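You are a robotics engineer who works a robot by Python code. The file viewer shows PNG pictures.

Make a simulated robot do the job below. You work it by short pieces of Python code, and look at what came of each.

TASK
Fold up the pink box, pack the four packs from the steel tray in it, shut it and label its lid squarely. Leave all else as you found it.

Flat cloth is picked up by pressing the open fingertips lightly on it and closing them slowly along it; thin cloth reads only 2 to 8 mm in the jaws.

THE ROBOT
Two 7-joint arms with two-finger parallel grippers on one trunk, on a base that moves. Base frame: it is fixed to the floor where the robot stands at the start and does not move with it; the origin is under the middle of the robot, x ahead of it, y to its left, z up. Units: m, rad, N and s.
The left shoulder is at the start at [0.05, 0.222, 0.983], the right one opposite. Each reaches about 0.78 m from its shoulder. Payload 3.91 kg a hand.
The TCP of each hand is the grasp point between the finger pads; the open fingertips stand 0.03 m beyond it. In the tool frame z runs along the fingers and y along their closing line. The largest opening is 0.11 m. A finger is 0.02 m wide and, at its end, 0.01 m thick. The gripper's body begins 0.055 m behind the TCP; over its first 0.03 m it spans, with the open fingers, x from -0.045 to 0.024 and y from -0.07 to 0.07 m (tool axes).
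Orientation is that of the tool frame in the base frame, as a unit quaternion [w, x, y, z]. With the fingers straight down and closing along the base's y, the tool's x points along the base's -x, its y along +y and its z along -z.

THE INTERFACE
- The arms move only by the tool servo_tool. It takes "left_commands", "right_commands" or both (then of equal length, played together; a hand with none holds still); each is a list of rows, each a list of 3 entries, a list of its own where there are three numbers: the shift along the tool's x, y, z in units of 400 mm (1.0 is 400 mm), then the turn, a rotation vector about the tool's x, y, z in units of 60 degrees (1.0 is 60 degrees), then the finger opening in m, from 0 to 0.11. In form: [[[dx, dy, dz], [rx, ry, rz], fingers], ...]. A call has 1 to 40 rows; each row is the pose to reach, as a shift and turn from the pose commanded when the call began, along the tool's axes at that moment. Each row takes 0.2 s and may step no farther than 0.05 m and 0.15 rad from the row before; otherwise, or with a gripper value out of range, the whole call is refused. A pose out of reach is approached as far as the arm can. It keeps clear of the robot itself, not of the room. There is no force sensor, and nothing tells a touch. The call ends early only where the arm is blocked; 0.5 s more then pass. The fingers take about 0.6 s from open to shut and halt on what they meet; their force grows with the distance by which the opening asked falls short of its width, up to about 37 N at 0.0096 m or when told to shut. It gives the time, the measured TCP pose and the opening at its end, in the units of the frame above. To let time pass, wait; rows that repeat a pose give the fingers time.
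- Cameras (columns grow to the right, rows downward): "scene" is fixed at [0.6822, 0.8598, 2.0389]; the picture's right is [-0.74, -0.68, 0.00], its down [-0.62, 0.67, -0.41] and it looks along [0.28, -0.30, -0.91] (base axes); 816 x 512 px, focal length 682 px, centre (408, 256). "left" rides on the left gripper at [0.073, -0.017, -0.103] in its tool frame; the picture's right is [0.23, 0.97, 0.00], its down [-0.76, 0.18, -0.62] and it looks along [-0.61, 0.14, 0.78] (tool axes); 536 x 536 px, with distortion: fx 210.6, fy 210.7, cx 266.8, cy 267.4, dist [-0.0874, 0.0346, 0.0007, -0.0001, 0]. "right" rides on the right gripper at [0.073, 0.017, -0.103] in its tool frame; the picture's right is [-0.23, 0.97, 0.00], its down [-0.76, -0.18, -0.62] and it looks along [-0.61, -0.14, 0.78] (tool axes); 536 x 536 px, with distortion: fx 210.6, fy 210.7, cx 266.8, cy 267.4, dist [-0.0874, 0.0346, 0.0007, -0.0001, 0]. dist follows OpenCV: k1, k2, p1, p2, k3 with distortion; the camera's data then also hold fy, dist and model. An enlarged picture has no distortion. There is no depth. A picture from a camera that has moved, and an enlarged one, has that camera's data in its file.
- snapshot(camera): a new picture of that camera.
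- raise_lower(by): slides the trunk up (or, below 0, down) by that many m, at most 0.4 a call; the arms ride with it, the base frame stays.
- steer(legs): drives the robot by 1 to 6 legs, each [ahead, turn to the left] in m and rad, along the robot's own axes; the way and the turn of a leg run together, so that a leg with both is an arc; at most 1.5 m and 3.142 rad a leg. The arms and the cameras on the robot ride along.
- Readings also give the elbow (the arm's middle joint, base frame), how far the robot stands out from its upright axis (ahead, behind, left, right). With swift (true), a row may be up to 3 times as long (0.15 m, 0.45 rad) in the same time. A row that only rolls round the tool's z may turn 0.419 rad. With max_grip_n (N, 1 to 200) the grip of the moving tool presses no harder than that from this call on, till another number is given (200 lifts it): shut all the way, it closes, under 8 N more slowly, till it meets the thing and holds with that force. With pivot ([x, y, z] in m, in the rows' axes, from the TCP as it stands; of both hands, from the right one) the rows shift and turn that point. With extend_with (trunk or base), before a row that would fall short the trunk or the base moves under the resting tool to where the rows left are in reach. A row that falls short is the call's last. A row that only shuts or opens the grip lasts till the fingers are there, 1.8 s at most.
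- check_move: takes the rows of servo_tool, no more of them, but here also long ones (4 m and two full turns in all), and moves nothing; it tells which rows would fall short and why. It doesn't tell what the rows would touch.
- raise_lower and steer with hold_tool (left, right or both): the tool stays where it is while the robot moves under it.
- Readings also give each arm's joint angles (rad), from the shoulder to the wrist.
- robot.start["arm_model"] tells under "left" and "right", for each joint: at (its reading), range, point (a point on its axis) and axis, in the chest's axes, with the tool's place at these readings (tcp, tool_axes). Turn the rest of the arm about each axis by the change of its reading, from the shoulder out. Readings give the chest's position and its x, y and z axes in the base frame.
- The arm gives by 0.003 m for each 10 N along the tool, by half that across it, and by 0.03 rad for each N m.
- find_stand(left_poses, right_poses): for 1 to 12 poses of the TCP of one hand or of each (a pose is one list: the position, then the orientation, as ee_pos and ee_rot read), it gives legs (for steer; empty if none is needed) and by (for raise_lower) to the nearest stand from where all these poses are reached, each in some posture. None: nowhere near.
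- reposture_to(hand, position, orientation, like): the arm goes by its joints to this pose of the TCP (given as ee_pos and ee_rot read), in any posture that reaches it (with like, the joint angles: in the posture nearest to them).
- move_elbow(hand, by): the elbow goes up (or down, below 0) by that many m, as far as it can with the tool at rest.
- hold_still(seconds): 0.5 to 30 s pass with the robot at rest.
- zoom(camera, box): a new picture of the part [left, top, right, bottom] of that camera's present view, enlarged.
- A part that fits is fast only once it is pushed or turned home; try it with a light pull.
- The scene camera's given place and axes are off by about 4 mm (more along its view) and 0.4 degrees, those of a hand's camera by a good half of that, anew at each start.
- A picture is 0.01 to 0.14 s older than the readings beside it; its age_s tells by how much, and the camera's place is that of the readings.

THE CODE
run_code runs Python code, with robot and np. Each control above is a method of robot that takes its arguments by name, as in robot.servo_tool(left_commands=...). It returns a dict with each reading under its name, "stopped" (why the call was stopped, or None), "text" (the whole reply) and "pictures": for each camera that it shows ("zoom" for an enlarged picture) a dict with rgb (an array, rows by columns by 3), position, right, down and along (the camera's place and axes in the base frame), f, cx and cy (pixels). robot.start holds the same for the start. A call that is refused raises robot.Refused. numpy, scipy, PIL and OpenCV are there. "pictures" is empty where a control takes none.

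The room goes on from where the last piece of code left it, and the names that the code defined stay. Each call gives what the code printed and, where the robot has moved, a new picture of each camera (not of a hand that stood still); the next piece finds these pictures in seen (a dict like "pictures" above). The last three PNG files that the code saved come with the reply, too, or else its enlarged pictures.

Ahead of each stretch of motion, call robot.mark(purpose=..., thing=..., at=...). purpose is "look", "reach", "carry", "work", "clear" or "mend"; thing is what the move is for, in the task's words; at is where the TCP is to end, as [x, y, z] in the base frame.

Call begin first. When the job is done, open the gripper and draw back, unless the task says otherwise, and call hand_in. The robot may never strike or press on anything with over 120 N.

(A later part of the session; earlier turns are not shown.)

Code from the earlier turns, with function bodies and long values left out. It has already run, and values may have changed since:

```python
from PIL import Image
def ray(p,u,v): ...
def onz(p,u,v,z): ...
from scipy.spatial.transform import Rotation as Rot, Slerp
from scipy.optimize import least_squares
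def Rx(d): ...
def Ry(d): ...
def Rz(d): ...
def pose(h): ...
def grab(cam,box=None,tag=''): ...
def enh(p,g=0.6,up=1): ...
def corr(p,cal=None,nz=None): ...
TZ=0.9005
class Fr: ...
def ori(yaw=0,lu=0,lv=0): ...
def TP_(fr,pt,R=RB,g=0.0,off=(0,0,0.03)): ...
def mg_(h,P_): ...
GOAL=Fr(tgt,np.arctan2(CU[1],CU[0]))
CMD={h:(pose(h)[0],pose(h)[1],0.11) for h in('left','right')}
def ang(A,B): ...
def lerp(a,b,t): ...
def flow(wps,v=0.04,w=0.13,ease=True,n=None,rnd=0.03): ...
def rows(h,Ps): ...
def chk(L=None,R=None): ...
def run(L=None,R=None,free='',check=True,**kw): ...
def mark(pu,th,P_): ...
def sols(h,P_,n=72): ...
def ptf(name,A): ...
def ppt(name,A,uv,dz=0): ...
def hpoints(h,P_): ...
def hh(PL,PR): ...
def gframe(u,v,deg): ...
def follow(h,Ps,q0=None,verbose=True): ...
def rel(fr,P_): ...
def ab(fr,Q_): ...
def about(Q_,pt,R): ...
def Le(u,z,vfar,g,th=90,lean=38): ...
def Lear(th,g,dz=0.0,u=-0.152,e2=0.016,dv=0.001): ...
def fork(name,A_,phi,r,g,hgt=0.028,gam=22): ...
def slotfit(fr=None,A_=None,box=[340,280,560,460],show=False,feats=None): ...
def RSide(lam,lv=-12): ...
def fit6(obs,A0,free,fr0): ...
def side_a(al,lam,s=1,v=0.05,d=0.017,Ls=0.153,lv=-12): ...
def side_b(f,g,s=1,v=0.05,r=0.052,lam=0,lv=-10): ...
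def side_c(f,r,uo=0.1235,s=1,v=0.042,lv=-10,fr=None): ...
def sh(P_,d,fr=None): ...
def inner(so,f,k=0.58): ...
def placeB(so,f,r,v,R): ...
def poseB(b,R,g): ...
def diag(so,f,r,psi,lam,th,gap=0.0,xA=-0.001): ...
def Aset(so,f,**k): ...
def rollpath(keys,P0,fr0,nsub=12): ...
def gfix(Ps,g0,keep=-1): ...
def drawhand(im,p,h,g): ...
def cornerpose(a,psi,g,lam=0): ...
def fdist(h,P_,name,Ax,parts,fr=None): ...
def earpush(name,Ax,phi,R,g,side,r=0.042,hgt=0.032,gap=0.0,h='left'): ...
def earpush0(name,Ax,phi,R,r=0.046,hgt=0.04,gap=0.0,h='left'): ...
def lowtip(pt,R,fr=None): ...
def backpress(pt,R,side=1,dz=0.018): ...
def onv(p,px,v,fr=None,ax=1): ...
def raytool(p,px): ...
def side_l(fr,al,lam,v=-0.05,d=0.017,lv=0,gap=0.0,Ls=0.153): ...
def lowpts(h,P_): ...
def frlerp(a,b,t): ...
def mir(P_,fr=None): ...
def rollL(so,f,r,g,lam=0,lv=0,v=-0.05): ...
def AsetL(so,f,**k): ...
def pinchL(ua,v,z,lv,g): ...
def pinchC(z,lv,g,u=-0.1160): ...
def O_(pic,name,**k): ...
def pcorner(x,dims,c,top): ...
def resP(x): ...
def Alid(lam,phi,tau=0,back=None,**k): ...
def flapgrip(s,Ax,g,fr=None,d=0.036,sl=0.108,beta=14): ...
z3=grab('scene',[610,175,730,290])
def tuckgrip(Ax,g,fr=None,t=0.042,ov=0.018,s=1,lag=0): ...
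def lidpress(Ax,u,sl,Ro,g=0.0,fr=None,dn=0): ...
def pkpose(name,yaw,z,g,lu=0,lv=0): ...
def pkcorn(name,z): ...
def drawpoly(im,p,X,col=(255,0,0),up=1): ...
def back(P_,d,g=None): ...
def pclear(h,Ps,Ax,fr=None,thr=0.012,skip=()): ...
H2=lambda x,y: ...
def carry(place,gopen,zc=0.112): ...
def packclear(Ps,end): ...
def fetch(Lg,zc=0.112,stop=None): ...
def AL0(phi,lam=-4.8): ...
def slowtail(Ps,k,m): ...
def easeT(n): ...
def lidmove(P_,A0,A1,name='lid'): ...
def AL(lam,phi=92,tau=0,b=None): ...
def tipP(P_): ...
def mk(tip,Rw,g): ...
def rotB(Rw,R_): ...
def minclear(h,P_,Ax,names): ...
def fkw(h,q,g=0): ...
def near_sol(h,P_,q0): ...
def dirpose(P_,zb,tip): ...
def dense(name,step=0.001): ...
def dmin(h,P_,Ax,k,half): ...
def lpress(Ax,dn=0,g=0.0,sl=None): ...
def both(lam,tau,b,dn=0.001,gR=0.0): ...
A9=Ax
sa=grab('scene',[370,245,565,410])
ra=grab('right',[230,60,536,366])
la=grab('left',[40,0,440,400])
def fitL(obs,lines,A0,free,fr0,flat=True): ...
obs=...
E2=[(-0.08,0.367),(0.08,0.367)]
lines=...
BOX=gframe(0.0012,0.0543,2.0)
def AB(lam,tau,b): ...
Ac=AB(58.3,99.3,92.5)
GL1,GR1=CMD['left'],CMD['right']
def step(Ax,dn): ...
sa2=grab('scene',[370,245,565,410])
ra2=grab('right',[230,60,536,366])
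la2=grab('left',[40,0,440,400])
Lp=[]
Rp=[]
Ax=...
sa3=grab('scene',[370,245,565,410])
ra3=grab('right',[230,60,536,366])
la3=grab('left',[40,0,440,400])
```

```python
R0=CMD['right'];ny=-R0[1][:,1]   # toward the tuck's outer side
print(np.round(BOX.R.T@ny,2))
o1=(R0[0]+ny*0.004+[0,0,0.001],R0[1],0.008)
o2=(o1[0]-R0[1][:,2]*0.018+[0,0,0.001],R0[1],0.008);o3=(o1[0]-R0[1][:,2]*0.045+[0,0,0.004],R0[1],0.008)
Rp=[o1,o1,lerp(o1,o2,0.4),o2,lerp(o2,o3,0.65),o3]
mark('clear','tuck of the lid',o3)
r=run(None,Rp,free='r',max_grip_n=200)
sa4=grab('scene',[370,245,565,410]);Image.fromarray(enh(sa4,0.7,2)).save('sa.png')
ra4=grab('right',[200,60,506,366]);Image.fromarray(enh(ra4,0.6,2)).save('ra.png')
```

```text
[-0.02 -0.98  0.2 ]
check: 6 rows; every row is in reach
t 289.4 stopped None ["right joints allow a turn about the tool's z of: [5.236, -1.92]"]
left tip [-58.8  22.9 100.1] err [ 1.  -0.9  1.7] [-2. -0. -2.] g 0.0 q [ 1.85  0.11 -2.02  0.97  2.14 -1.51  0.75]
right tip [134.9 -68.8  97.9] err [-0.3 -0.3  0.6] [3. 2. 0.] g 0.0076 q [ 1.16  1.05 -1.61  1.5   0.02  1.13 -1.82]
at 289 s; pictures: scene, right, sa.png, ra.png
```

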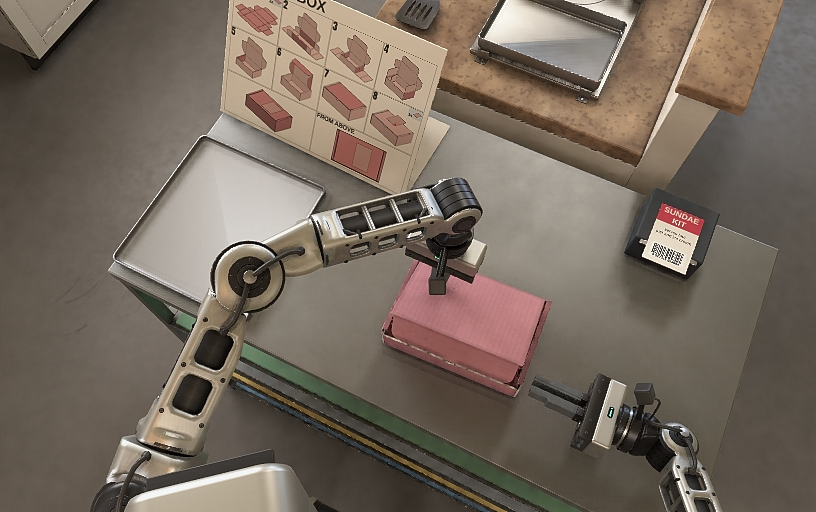

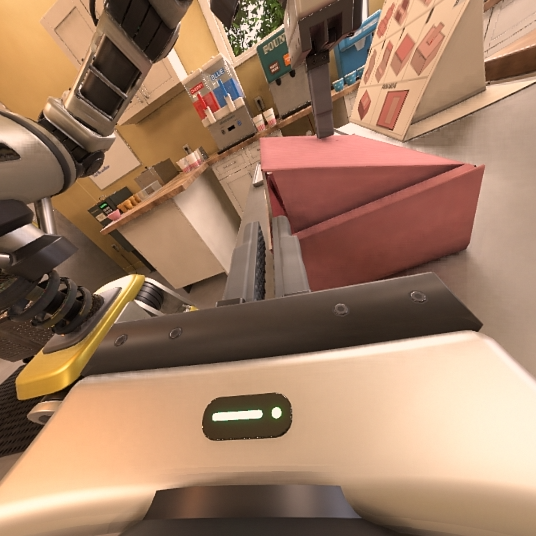

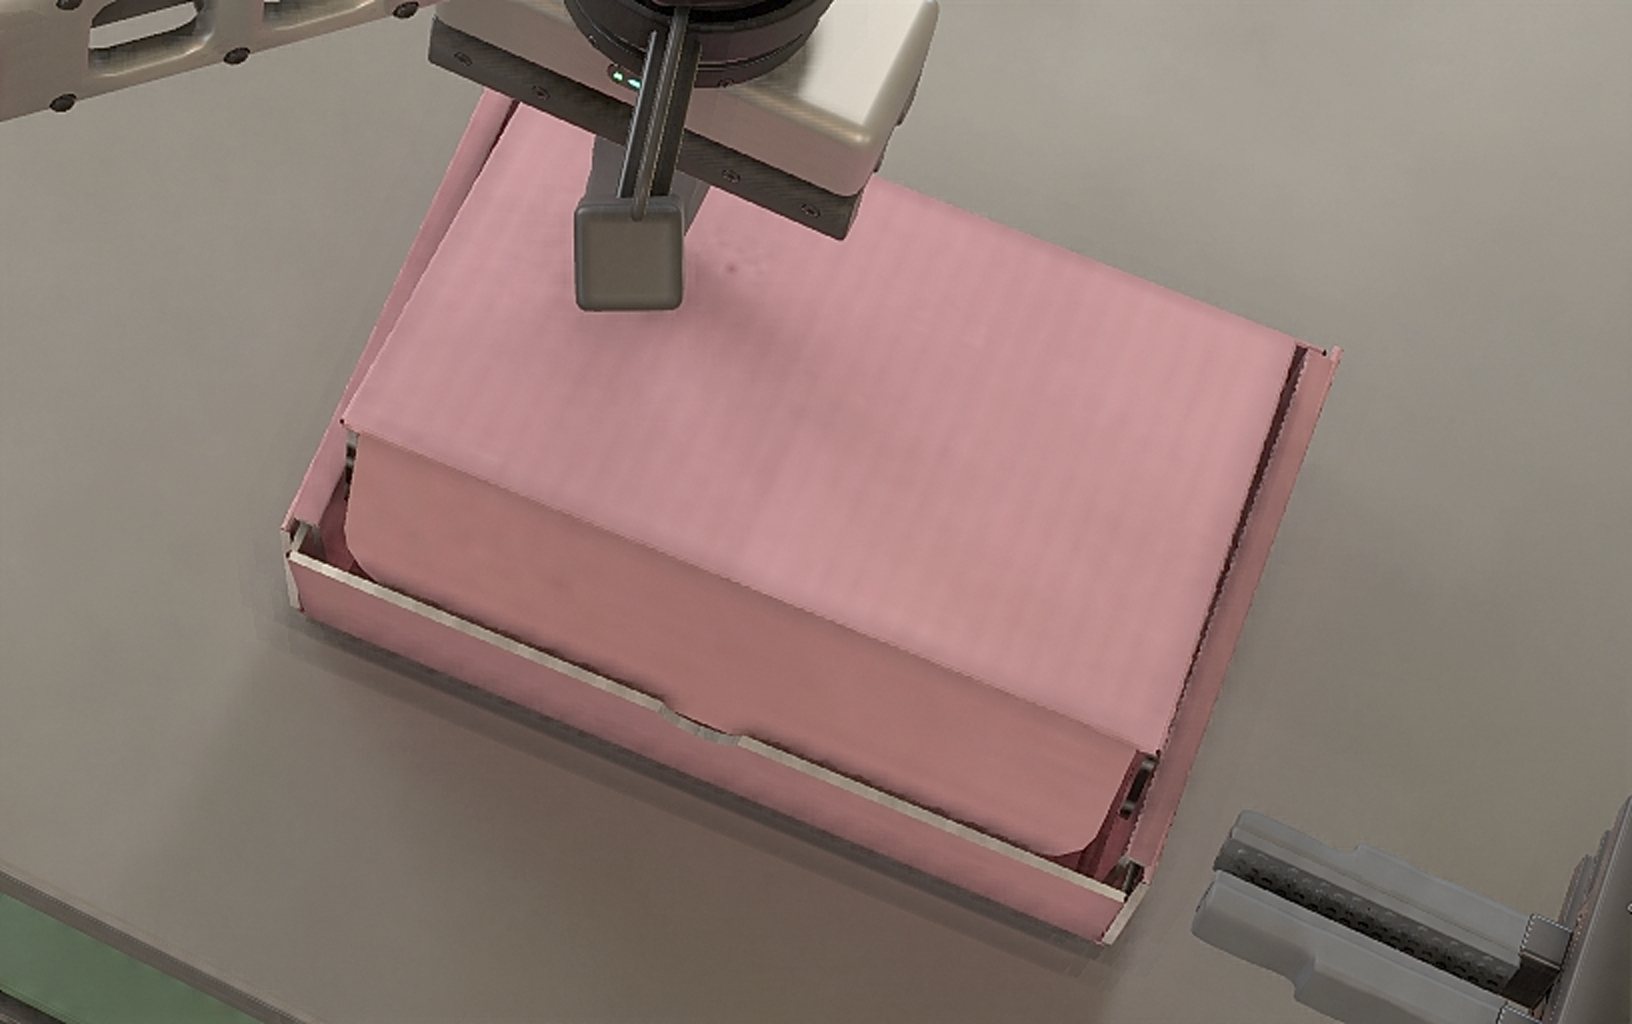

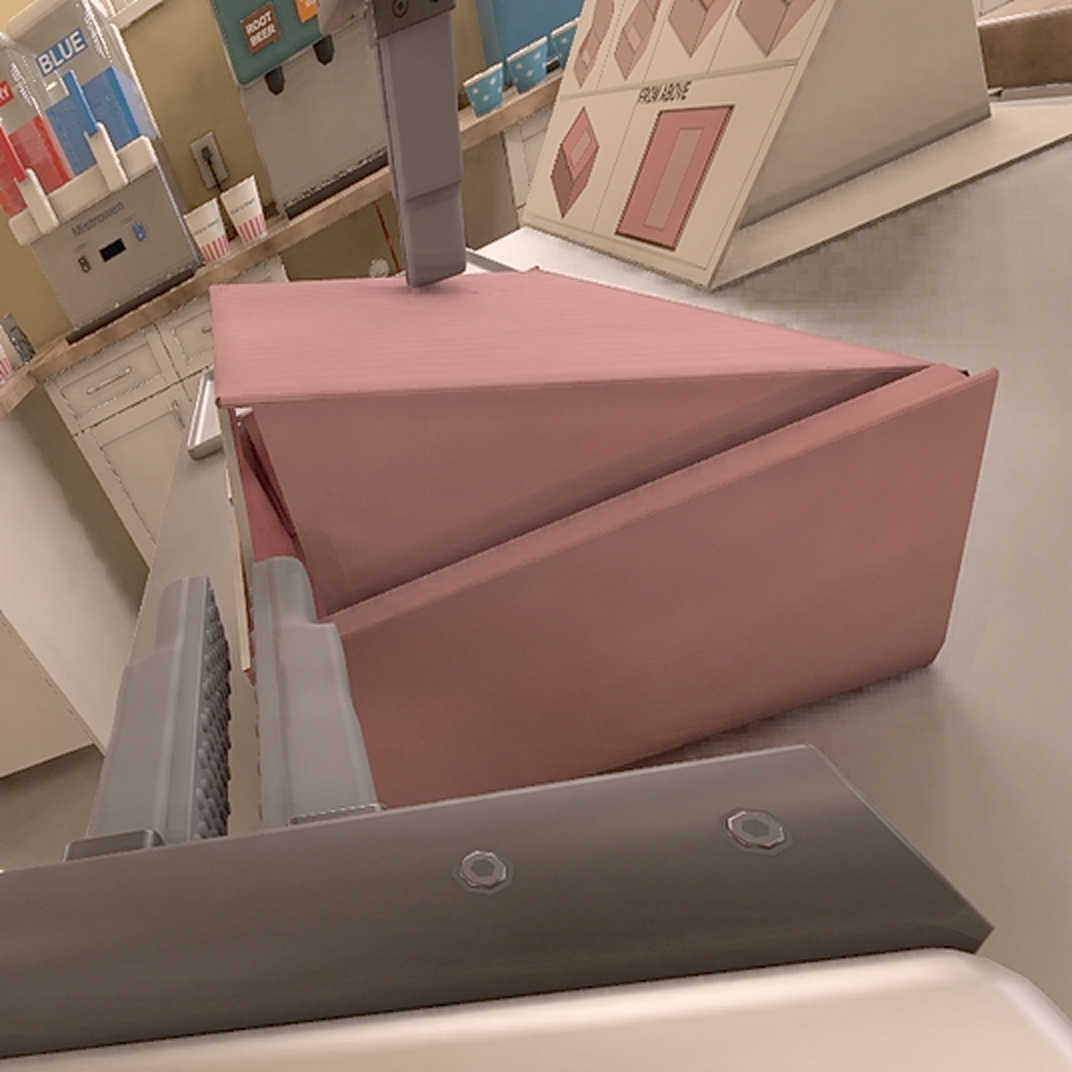

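```python
obs=[('front',(-0.116,-0.1505),0,sa4,H2(291,556)),('front',(0.116,-0.1505),0,sa4,H2(1123,899)),('soL',(-0.193,-0.078),0,sa4,H2(283,531)),('soR',(0.193,-0.078),0,sa4,H2(1146,879)),
('soL',(-0.119,-0.078),0,sa4,H2(295,608)),('soR',(0.119,-0.078),0,sa4,H2(1106,943)),('soR',(0.193,0.078),0,sa4,H2(1337,351)),('lid',(-0.108,0.2995),0,sa4,H2(343,423)),('lid',(0.108,0.2995),0,sa4,H2(1157,753)),('lid',(0.108,0.15),0,sa4,H2(1297,346)),
('lid',(0.108,0.2995),0,ra4,H2(218,402)),('lid',(-0.108,0.2995),0,ra4,H2(212,289)),('soL',(-0.193,0.078),0,ra4,H2(537,270)),('soR',(0.193,0.078),0,ra4,H2(996,372)),('soR',(0.119,0.078),0,ra4,H2(932,660))]
f,Ax=fitL(obs,[],AB(68,98,91),['front','back','lid'],BOX)
g_=GOAL.l(f.o);BOX=gframe(g_[0],g_[1],np.degrees(f.th-GOAL.th));A12=Ax
L0=CMD['left'];pl,Rl=pose('left');ct=BOX.l(pl+Rl@[0.009,0,0.0295]);R_,t_=ptf('lid',Ax);uv=(ct-t_)@R_;print('contact in lid',(uv*1000).round(1),'lam',Ax['lid']+Ax['back']-90)
lam0=Ax['lid']+Ax['back']-90
Lp=[]
for t in easeT(8):
    lam=lam0+(90-lam0)*t;X=ppt('lid',AB(lam,95,Ax['back']),uv[:2],-0.0015+0.0017+0.0028*t)
    Lp.append(TP_(BOX,X,ori(-2*(1-t),0,8*(1-t)),0.0,off=(0.009,0,0.0295+0.0005*t)))
print([(tipP(P_)*1000).round(1).tolist() for P_ in [L0]+Lp],np.degrees(ang(L0[1],Lp[0][1])))
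mark('work','lid of the pink box',Lp[-1])
r=run(Lp,None,max_grip_n=200)
sa5=grab('scene',[370,245,565,410]);Image.fromarray(enh(sa5,0.7,2)).save('sa.png')
ra5=grab('right',[200,60,506,366]);Image.fromarray(enh(ra5,0.6,2)).save('ra.png')
la5=grab('left',[20,20,440,440]);Image.fromarray(enh(la5,0.8,2)).save('la.png')
```

```text
res [1.2 0.8 0.9 0.6 0.7 0.7 1.  0.6 0.6 1.2 0.5 0.4 0.4 0.8 0.9] []
GOAL [ 2.5 57.5  0.3] yaw 3.1 roll 0.0 pitch 0.1 {'front': 84.4, 'back': 92.7, 'lid': 63.7}
contact in lid [-6.020e+01  2.176e+02  1.000e-01] lam 66.35942999584577
[[-60.8, 21.9, 98.4], [-59.9, 19.6, 97.2], [-59.9, 18.1, 93.3], [-60.0, 17.0, 89.4], [-60.0, 16.0, 85.3], [-60.1, 15.4, 81.2], [-60.1, 15.0, 77.1], [-60.2, 14.9, 73.0], [-60.2, 15.0, 70.9]] 0.7671281547723763
check: 8 rows; every row is in reach
t 291.4 stopped None ["left joints allow a turn about the tool's z of: [4.014, -2.269]"]
left tip [-61.   14.4  73.7] err [-0.8 -0.7  2.8] [ 3. -0. -2.] g 0.0 q [ 1.9   0.19 -2.08  1.24  2.04 -1.28  0.94]
right tip [131.9 -74.4  98. ] err [-0.4 -0.1  0.6] [ 4.  1. -1.] g 0.0076 q [ 1.16  1.05 -1.61  1.5   0.02  1.13 -1.82]
at 291 s; pictures: scene, left, sa.png, ra.png, la.png
```

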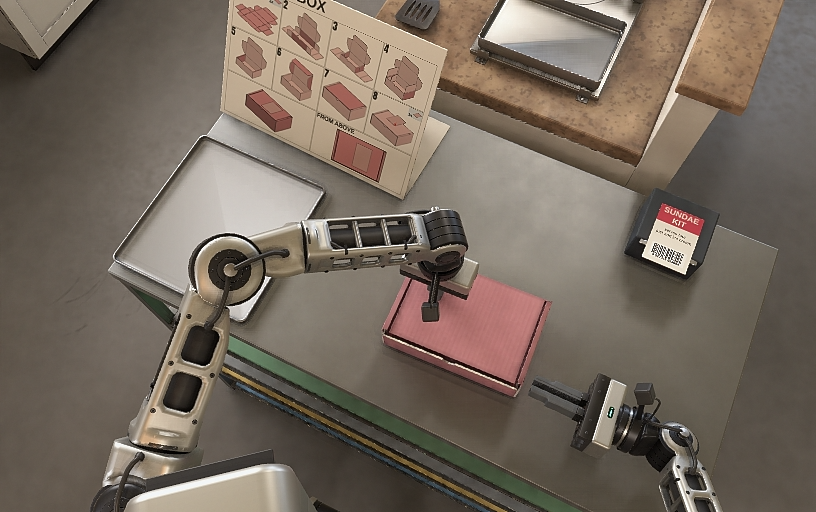

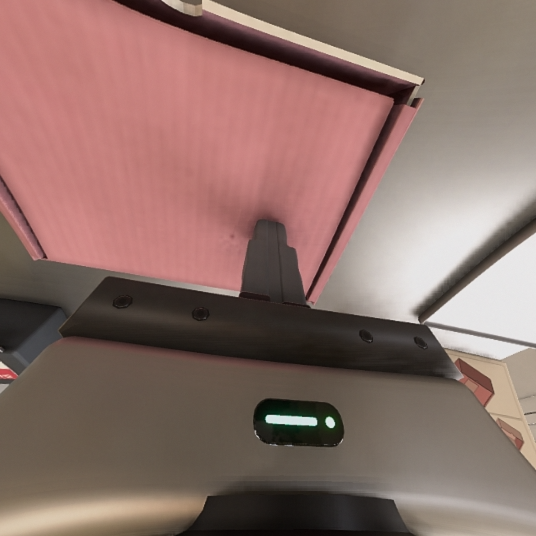

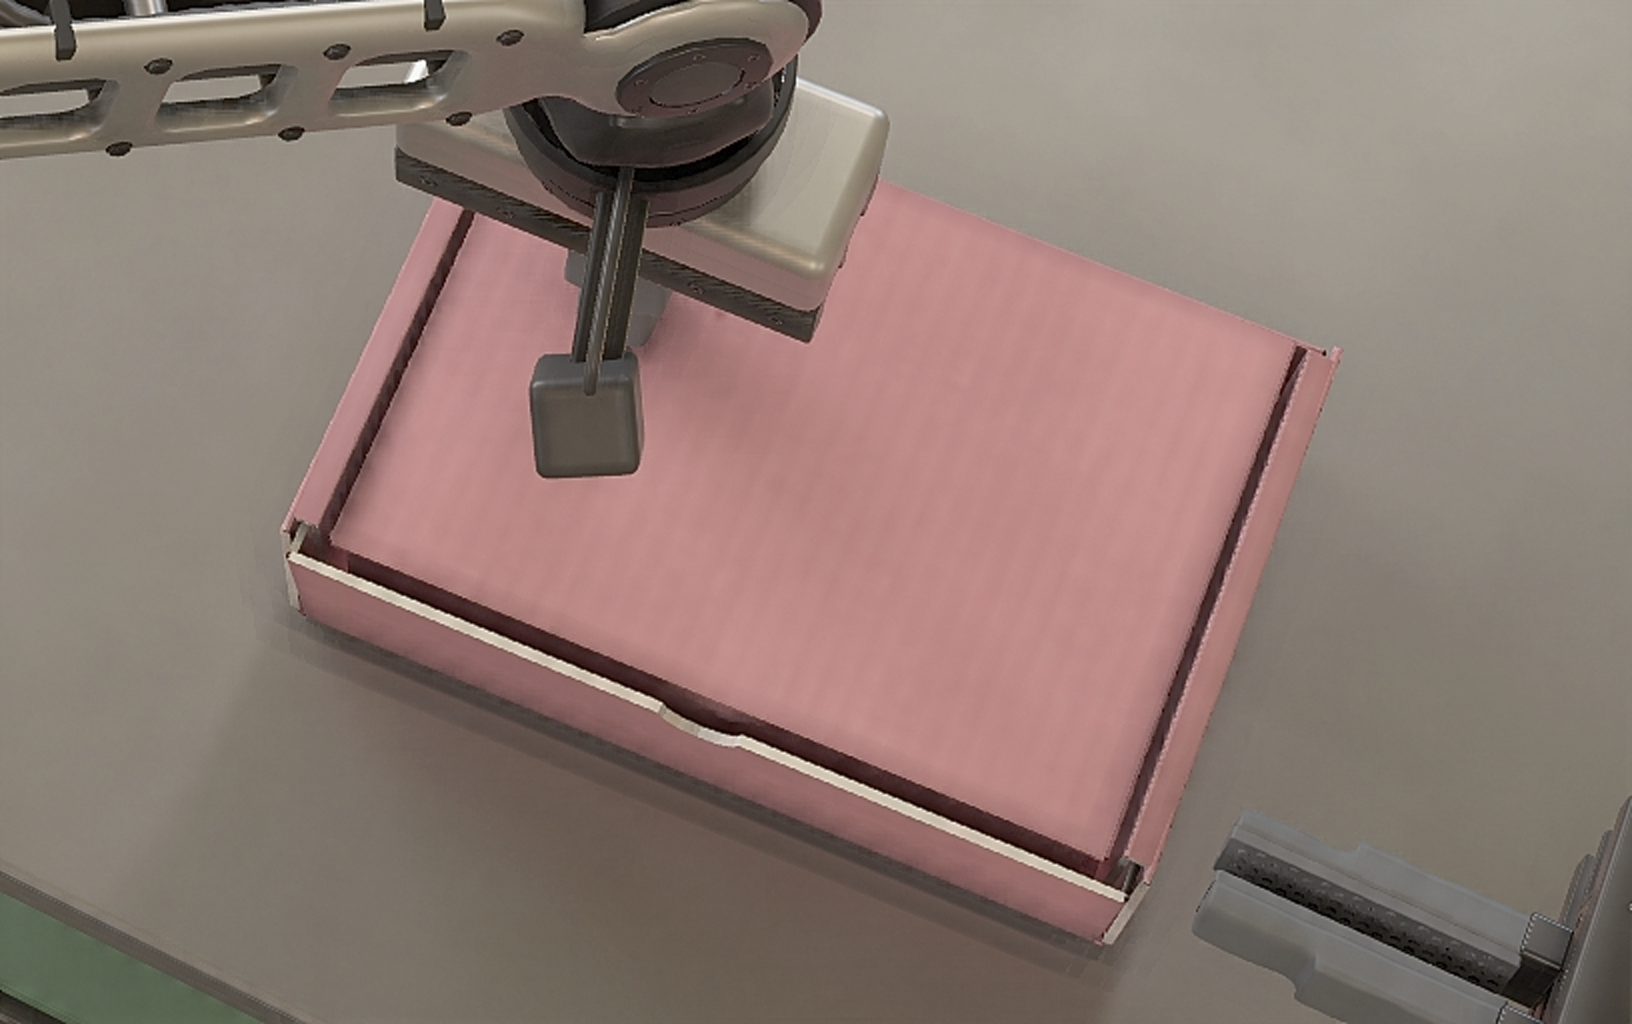

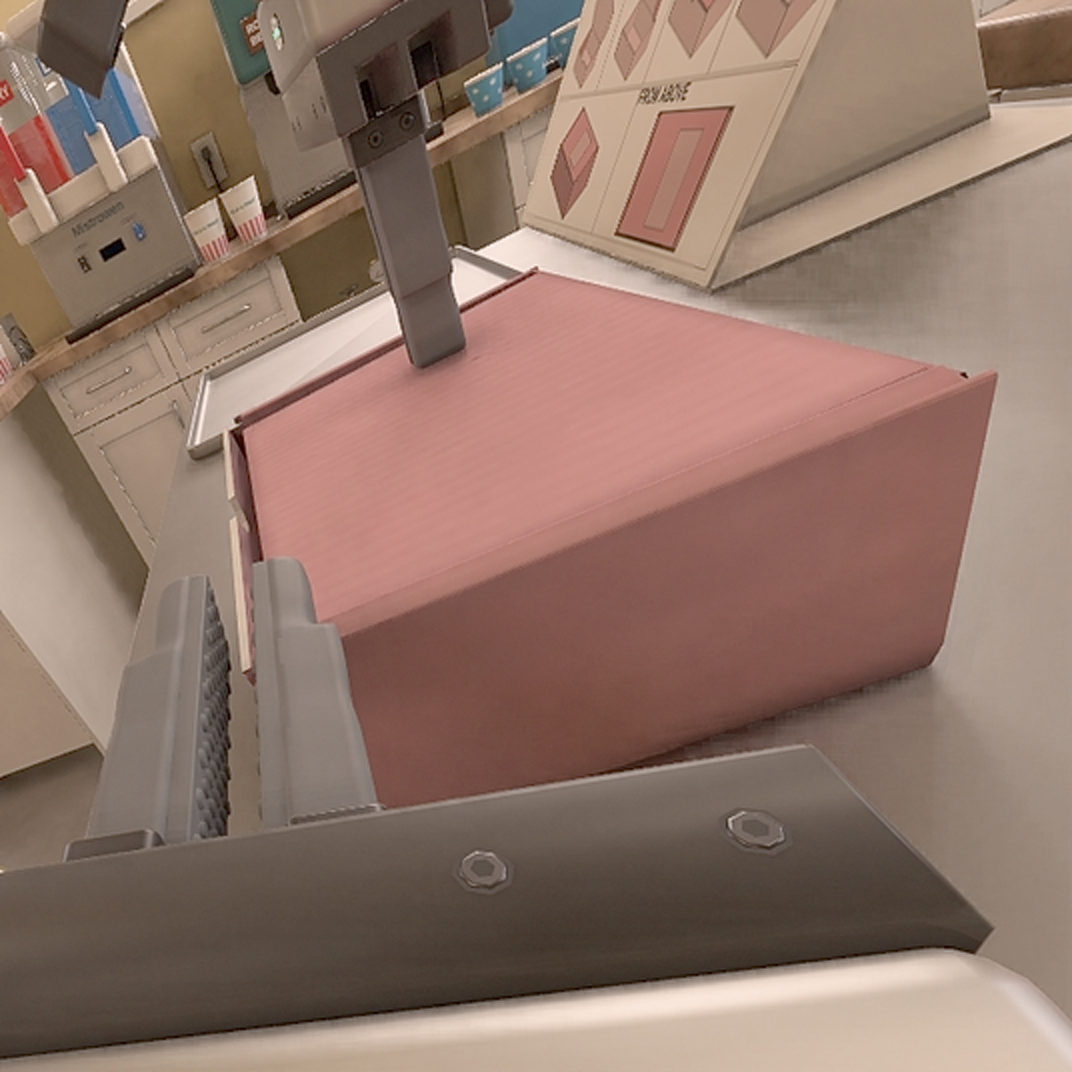

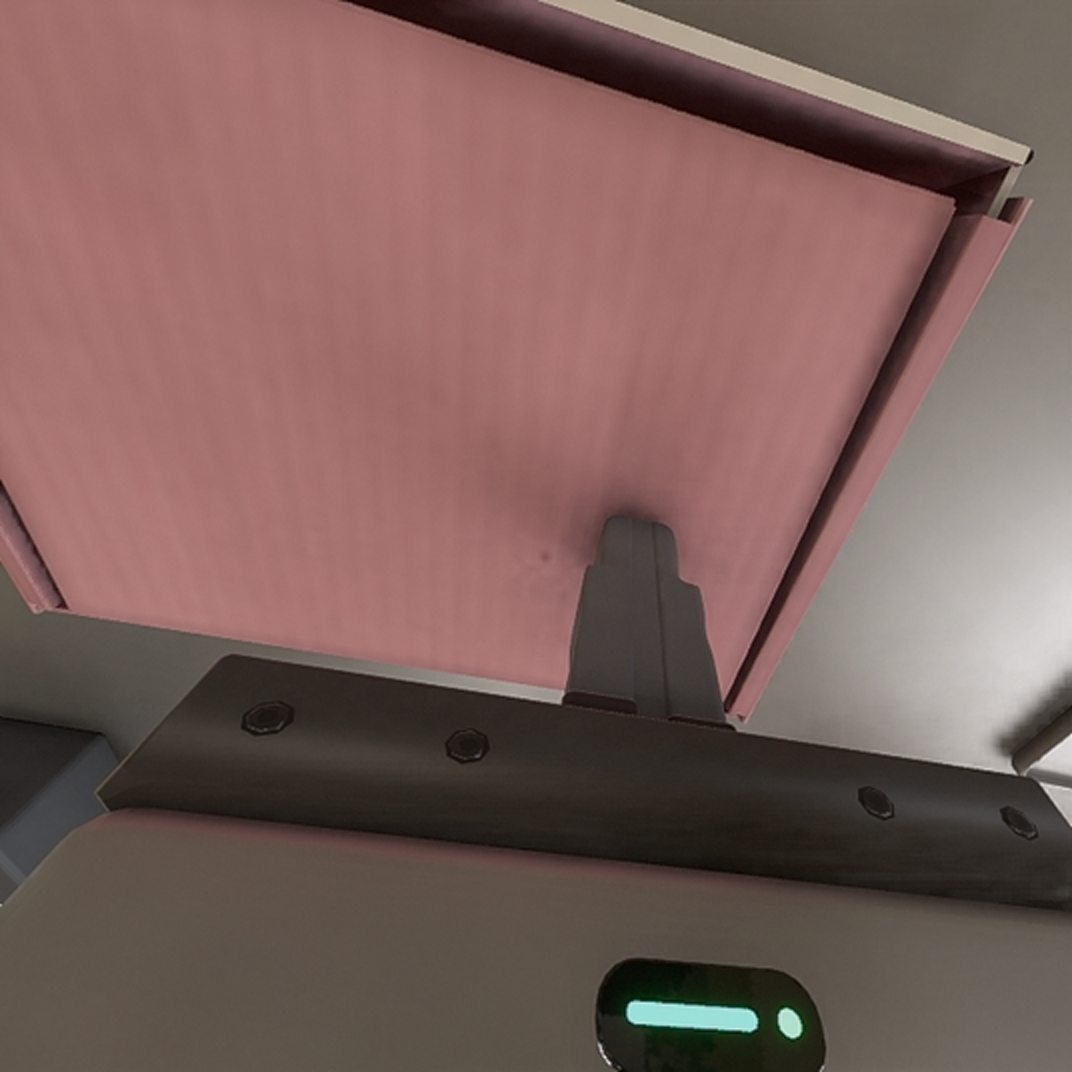

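```python
z4=grab('scene',[610,175,730,290])
LC=np.array([GOAL.l(onz(corr(z3),*H2(*px),TZ+0.0772)) for px in((564,725),(952,887),(1124,403),(747,251))]);print((LC*1000).round(1))
print('bar front',(GOAL.l(onz(corr(z3),*H2(545,590),TZ+0.0765))*1000).round(1),'foot',[(GOAL.l(onz(corr(z3),*H2(*px),TZ))*1000).round(1) for px in((412,695),(965,930))])
e=(LC[3]-LC[0])+(LC[2]-LC[1]);e2=(LC[1]-LC[0])+(LC[2]-LC[3]);print(np.degrees(np.arctan2(-e[0],e[1])),np.degrees(np.arctan2(e2[1],e2[0])),np.linalg.norm(e)/2,np.linalg.norm(e2)/2)
LAB=gframe(*LC.mean(0)[:2],0.0)
RH=np.array([[1,0,0],[0,0,-1],[0,1,0]],float).T   # x=+u, y=down, z=+v
def labgrip(fr,yaw,z,g,tilt=0,ov=0.012,du=0.0):
    """hand on the label's near edge; label tilted about its far edge, which lies at height z"""
    Q=rel(fr,TP_(fr,[du,-0.057+ov,z],Rz(yaw)@RH,g))
    return ab(fr,about(Q,[0,0.057,z],Rx(-tilt)))
LID=Fr(BOX.w([0.02,0.0,0]),BOX.th)
for yaw in(0,10,20,30):
    a=labgrip(LAB,yaw,0.077,0);b_=labgrip(LID,yaw,0.0755,0,9)
    print(yaw,round(mg_('right',a),2),round(mg_('right',b_),2),(tipP(b_)*1000).round(1))
    for P_ in(a,b_):
        Q,E,m=sols('right',P_,24)
        print('   ',[np.round(q,1).tolist() for q,mm in zip(Q,m) if mm>0.3])
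```

```text
[[225.4 284.   77.2]
 [301.7 284.2  77.2]
 [302.1 398.6  77.2]
 [225.6 398.6  77.2]]
bar front [213.2 310.2  76.5] foot [array([206.2, 320.5,   0. ]), array([323.4, 320. ,   0. ])]
-0.14919220613934553 0.07830305208206897 0.11446650150073738 0.07644629609567606
0 1.04 0.35 [ 20.  -43.7  91.5]
    [[0.6, 0.1, 0.0, 1.1, 0.4, -0.2, -1.9], [0.6, -0.0, 0.2, 1.1, 0.8, -0.2, -2.5], [1.5, 0.5, -2.2, 1.1, -0.6, -0.8, 1.0], [1.3, 0.6, -1.9, 1.1, -0.7, -0.7, 0.8], [1.2, 0.6, -1.6, 1.1, -0.7, -0.6, 0.7], [1.0, 0.6, -1.3, 1.1, -0.8, -0.5, 0.5], [0.9, 0.6, -1.0, 1.1, -0.8, -0.4, 0.3], [0.8, 0.5, -0.7, 1.1, -0.8, -0.3, 0.0], [0.7, 0.4, -0.4, 1.1, -0.7, -0.2, -0.4], [0.6, 0.2, -0.2, 1.1, -0.2, -0.2, -1.0], [0.6, -0.0, 0.2, 1.1, -2.4, 0.2, 0.7], [1.3, 0.6, -1.9, 1.1, 2.5, 0.7, -2.3], [1.2, 0.6, -1.6, 1.1, 2.4, 0.6, -2.5], [1.0, 0.6, -1.3, 1.1, 2.3, 0.5, -2.6]]
    [[1.0, 0.4, -1.6, 2.2, -0.5, -1.7, -0.0], [0.7, 0.4, -1.4, 2.2, -0.6, -1.6, -0.2], [0.5, 0.3, -1.2, 2.2, -0.7, -1.4, -0.4], [0.3, 0.2, -1.0, 2.2, -0.8, -1.3, -0.6], [0.1, 0.1, -0.8, 2.2, -0.8, -1.1, -0.8], [-0.1, -0.1, -0.7, 2.2, -0.9, -0.9, -1.0], [0.3, 0.2, -1.0, 2.2, 2.4, 1.3, 2.5], [0.1, 0.1, -0.8, 2.2, 2.3, 1.1, 2.4], [-0.1, -0.1, -0.7, 2.2, 2.3, 0.9, 2.2]]
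10 1.01 0.28 [ 20.  -43.7  91.5]
    [[0.6, 0.2, 0.0, 1.0, 1.3, -0.3, -2.7], [1.4, 0.6, -2.0, 1.0, -1.0, -0.6, 1.2], [1.2, 0.7, -1.6, 1.0, -1.1, -0.5, 1.1], [1.0, 0.7, -1.3, 1.0, -1.2, -0.3, 0.9], [0.9, 0.6, -1.0, 1.0, -1.3, -0.2, 0.8], [0.8, 0.5, -0.7, 1.0, -1.4, -0.1, 0.6], [0.7, 0.4, -0.4, 1.0, 1.3, -0.1, -2.3], [0.7, 0.3, -0.2, 1.0, 1.4, -0.2, -2.6], [0.6, 0.2, 0.0, 1.0, -1.9, 0.3, 0.4], [0.7, 0.0, 0.3, 1.0, -2.0, 0.4, 0.3], [0.7, -0.1, 0.5, 1.0, -2.1, 0.6, 0.2], [1.4, 0.6, -2.0, 1.0, 2.1, 0.6, -1.9], [1.2, 0.7, -1.6, 1.0, 2.0, 0.5, -2.1], [1.0, 0.7, -1.3, 1.0, 1.9, 0.3, -2.2], [0.9, 0.6, -1.0, 1.0, 1.8, 0.2, -2.3], [0.8, 0.5, -0.7, 1.0, 1.8, 0.1, -2.5], [0.7, 0.4, -0.4, 1.0, -1.8, 0.1, 0.9], [0.7, 0.3, -0.2, 1.0, -1.8, 0.2, 0.6]]
    []
20 0.88 0.26 [ 20.  -43.7  91.5]
    [[1.4, 0.6, -2.0, 0.9, -1.5, -0.5, 1.7], [1.2, 0.7, -1.7, 0.9, -1.8, -0.4, 1.8], [1.1, 0.7, -1.4, 0.9, -2.2, -0.3, 1.9], [0.7, 0.2, 0.0, 0.9, -1.5, 0.5, 0.1], [0.7, 0.1, 0.3, 0.9, -1.8, 0.6, 0.1], [0.8, 0.0, 0.5, 0.9, -1.9, 0.7, 0.1], [0.8, -0.1, 0.7, 0.9, -2.1, 0.8, 0.0], [1.4, 0.6, -2.0, 0.9, 1.6, 0.5, -1.4], [1.2, 0.7, -1.7, 0.9, 1.3, 0.4, -1.4], [1.1, 0.7, -1.4, 0.9, 1.0, 0.3, -1.3], [0.9, 0.6, -1.0, 0.9, 0.5, 0.2, -0.9], [0.8, 0.6, -0.7, 0.9, -0.3, 0.2, -0.4], [0.8, 0.5, -0.5, 0.9, -0.9, 0.3, -0.1], [0.7, 0.4, -0.2, 0.9, -1.3, 0.4, 0.1]]
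    []
30 0.63 0.27 [ 20.  -43.7  91.5]
    [[1.3, -0.0, 1.9, 0.7, 0.0, -1.2, 2.7], [1.4, 0.0, 2.2, 0.7, -0.2, -1.2, 2.6], [1.3, 0.6, -2.0, 0.7, -2.0, -0.7, 2.3], [1.2, 0.6, -1.7, 0.7, -2.3, -0.6, 2.3], [0.8, 0.3, -0.0, 0.7, -1.3, 0.7, -0.1], [0.9, 0.2, 0.2, 0.7, -1.6, 0.8, -0.0], [0.9, 0.1, 0.5, 0.7, -1.8, 0.9, -0.1], [0.9, 0.1, 0.7, 0.7, -2.0, 1.0, -0.1], [1.0, 0.0, 0.9, 0.7, -2.2, 1.1, -0.1], [1.1, -0.0, 1.2, 0.7, -2.5, 1.1, -0.2], [1.3, 0.6, -2.0, 0.7, 1.1, 0.7, -0.9], [1.2, 0.6, -1.7, 0.7, 0.8, 0.6, -0.8], [1.1, 0.6, -1.4, 0.7, 0.4, 0.6, -0.7], [1.0, 0.6, -1.1, 0.7, 0.1, 0.5, -0.5], [1.0, 0.5, -0.8, 0.7, -0.3, 0.6, -0.3], [0.9, 0.5, -0.5, 0.7, -0.7, 0.6, -0.2], [0.9, 0.4, -0.3, 0.7, -1.0, 0.7, -0.1]]
    []
at 291 s; pictures: 660_zoom.png
```

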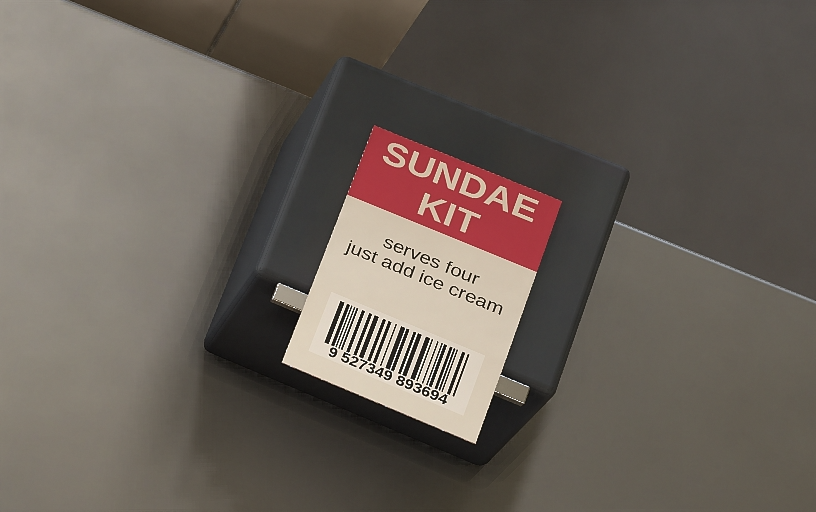

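```python
A13=AB(90.5,90,91);A13['front']=84.4
R0=CMD['right'];gq=0.024
G=labgrip(LAB,0,0.0772,gq);Gpre=back(G,0.03)
m=lerp(R0,Gpre,0.6);wm=(GOAL.w([0.24,0.13,0.10])-m[1][:,2]*0.03,m[1],gq)
Gp2=sh(back(G,0.06),[0,0,0.004],GOAL)
Rp=flow([R0[:2]+(gq,),wm,Gp2,Gpre],v=0.04,w=0.13,rnd=0.025)
pclear('right',Rp,A13,thr=0.02)
up1=sh(back(G,0.03,0),[0,0,0.03],GOAL);PLc=labgrip(LID,0,0.0755,0,9);ab1=sh(PLc,[0,0,0.055])
mid=lerp(up1,ab1,0.5);mid=sh(mid,[0,0,0.028])
Cp=flow([G,up1,mid,ab1,PLc],v=0.045,w=0.13,rnd=0.02)
pclear('right',Cp,A13,thr=0.02)
print(len(Rp),len(Cp));o=follow('right',Rp+Cp)
chk(None,Rp+[G]+Cp+[back(PLc,0.04)])
Lw=TP_(BOX,[-0.065,0.045,0.112],ori(0,-12,0),0.0)
print(min(hh(Lw,P_) for P_ in Cp))
```

```text
right 0 ['soR/tip+:20', 'spR/tip+:20']
right 2 ['table:7']
right 3 ['table:-6']
right 4 ['table:-16']
right 5 ['table:-24']
right 6 ['table:-29']
right 7 ['table:-31']
right 8 ['table:-30']
right 9 ['table:-26']
right 10 ['table:-21']
right 11 ['table:-13']
right 12 ['table:-3']
right 13 ['table:10']
right 14 ['table:17']
right 10 ['front/tip+:16', 'front/fin+:5', 'lid/tip+:7', 'lid/fin+:5', 'lid/tip-:17', 'tuck/tip+:11', 'tuck/fin+:5']
17 11
right 0.88 0.90 0.92 0.95 0.98 1.00 1.00 1.01 1.02 1.00 0.91 0.80 0.68 0.56 0.45 0.39 0.42 0.39 0.25 0.14 0.07 0.00 0.07! 0.12 0.16 0.16 0.21 0.26 | last [-0.13 -0.14 -0.64  2.17 -0.84 -0.84 -1.05]
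check: 30 rows; right hand would fall short: row 24, 25, 26, 27 (row 24: joint 5, 7 at its end (1 is at the shoulder); short by 0.021 m and 0.017 rad; another posture of the arm reaches the last pose; with extend_with the robot looks for a place from which the rows are in reach)
87
at 291 s; pictures: scene
```

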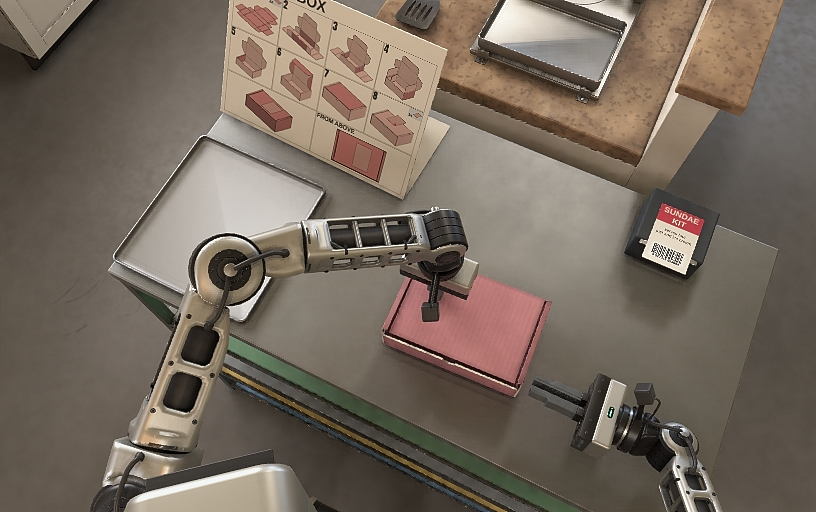

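```python
def ypr(tip,yaw,pit,roll,g): return TP_(GOAL,tip,Rz(yaw)@Rx(-pit)@Ry(roll)@RH,g)
tip0=GOAL.l(R0[0]+R0[1][:,2]*0.03)
s=least_squares(lambda x:Rot.from_matrix(ypr(tip0,*x,0)[1].T@R0[1]).as_rotvec(),[93,0,-78]);y0=s.x;print(tip0,y0)
tipe=GOAL.l(Gpre[0]+Gpre[1][:,2]*0.03)
def topath(pk,n=18,ry=0.85):
    out=[]
    for t in easeT(n):
        a=min(1,t/ry);a=a*0.7+0.3*(a*a*(3-2*a))
        c1=np.array([0.21,0.03,0.125]);c2=tipe+[0,-0.12,0.02]
        tip=(1-t)**3*tip0+3*(1-t)**2*t*c1+3*(1-t)*t*t*c2+t**3*tipe
        out.append(ypr(tip,y0[0]*(1-a),y0[1]*(1-t)+pk*np.sin(np.pi*t)**1.5,y0[2]*(1-a),gq))
    return out
PLc=labgrip(LID,0,0.0755,0,10);ab1=sh(PLc,[0,0,0.04])
mid=labgrip(gframe(0.09,0.165,2),0,0.135,0,10)
Cp=flow([G,up1,mid,ab1,PLc],v=0.045,w=0.13,rnd=0.02)
pclear('right',Cp,A13,thr=0.02);follow('right',Cp,[1,0.6,-1.3,1.1,-0.8,-0.5,0.5])
for pk in(8,14,20,26,32):
    Rp=topath(pk,20)
    st=max(ang(a[1],b[1]) for a,b in zip([R0]+Rp,Rp))
    t=robot.check_move(right_commands=rows('right',Rp+[G]+Cp+[back(PLc,0.04)]))['text']
    print(pk,round(st,3),round(1000*min(hpoints('right',P_)[:,2].min()-TZ for P_ in Rp)),round(1000*min(minclear('right',P_,A13,['soR','spR']) for P_ in Rp)),t[:170])
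```

```text
[ 0.13868194 -0.0095093   0.0973455 ] [ 90.82289211  -0.24160453 -78.33359066]
right 4 ['soR/body:16', 'soR/body2:17', 'spR/body:16', 'spR/body2:17', 'siR/body:20', 'siR/body2:20']
right 10 ['front/tip+:17', 'front/fin+:7', 'lid/tip+:8', 'lid/fin+:7', 'lid/tip-:19', 'tuck/tip+:13', 'tuck/fin+:7']
right 1.10 1.04 0.88 0.74 0.62 0.53 0.44 0.36 0.30 0.29 0.33 | last [ 0.92  0.43 -1.56  2.18 -0.47 -1.67 -0.09]
8 0.158 21 21 every row is in reach
14 0.166 21 21 every row is in reach
20 0.172 21 21 every row is in reach
26 0.179 21 21 every row is in reach
32 0.187 21 21 right hand would fall short: row 25, 26, 27, 28, 29, 30, 31, 32, 33 (row 25: the arm would meet the robot's body; short by 0.045 m and 0.035 rad; another posture of the a
at 291 s; pictures: scene
```

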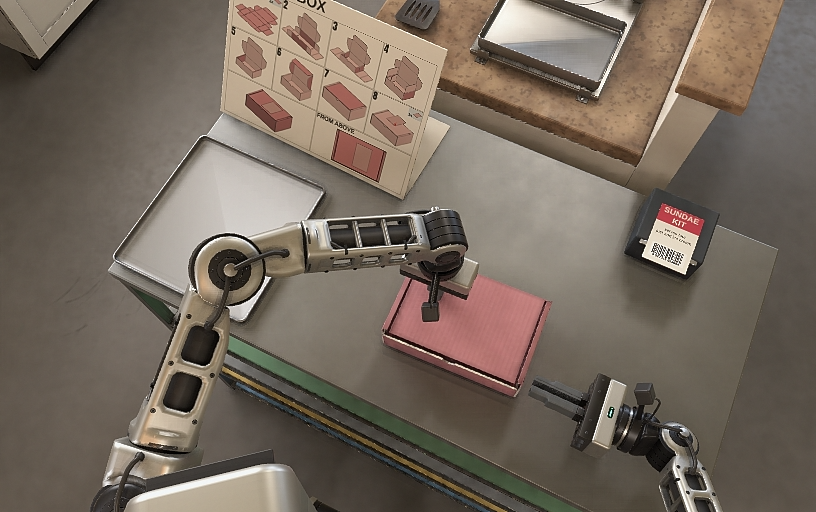

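```python
Rp=topath(17,23,0.92);print(max(ang(a[1],b[1]) for a,b in zip([R0]+Rp,Rp)),max(np.linalg.norm(a[0]-b[0]) for a,b in zip([R0]+Rp,Rp)))
L0=CMD['left']
Lp=flow([L0,sh(L0,[0,0,0.022]),Lw],n=7,rnd=0.01)
if chk(None,Rp+[G]+Cp+[back(PLc,0.04)]):
    mark('reach','label',G)
    r=run(Lp,Rp,free='lr',max_grip_n=200)
    rc=grab('right',[150,90,370,310]);im=enh(rc,0.7,2).copy()
    drawpoly(im,rc,GOAL.w(LC),up=2)
    p,Rm=pose('right')
    for q in(1,-1): drawpoly(im,rc,np.array([p+Rm@[a*.01,q*gq/2,z] for a,z in((1,.03),(-1,.03),(-1,0),(1,0))]),(0,255,0),2)
    Image.fromarray(im).save('rc.png')
    sa6=grab('scene',[370,245,565,410]);Image.fromarray(enh(sa6,0.7,2)).save('sa.png')
    la6=grab('left',[20,20,440,440]);Image.fromarray(enh(la6,0.8,2)).save('la.png')
```

```text
0.13489924970902697 0.016669402789325806
check: 36 rows; every row is in reach
check: 23 rows; every row is in reach
t 296.4 stopped None ["left joints allow a turn about the tool's z of: [3.84, -2.443]", "right joints allow a turn about the tool's z of: [4.712, -4.014]"]
left tip [-64.5  43.3 113.8] err [ 0.6 -1.6  1.9] [-2.  1. -3.] g 0.0 q [ 1.88  0.29 -1.96  1.14  2.11 -1.29  0.78]
right tip [272.8 194.2  76.5] err [ 0.7 -0.2 -0.5] [-6. -0. -1.] g 0.0236 q [ 0.63  0.5  -0.59  1.29 -0.66 -0.36 -0.22]
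at 296 s; pictures: scene, right, left, rc.png, sa.png, la.png
```

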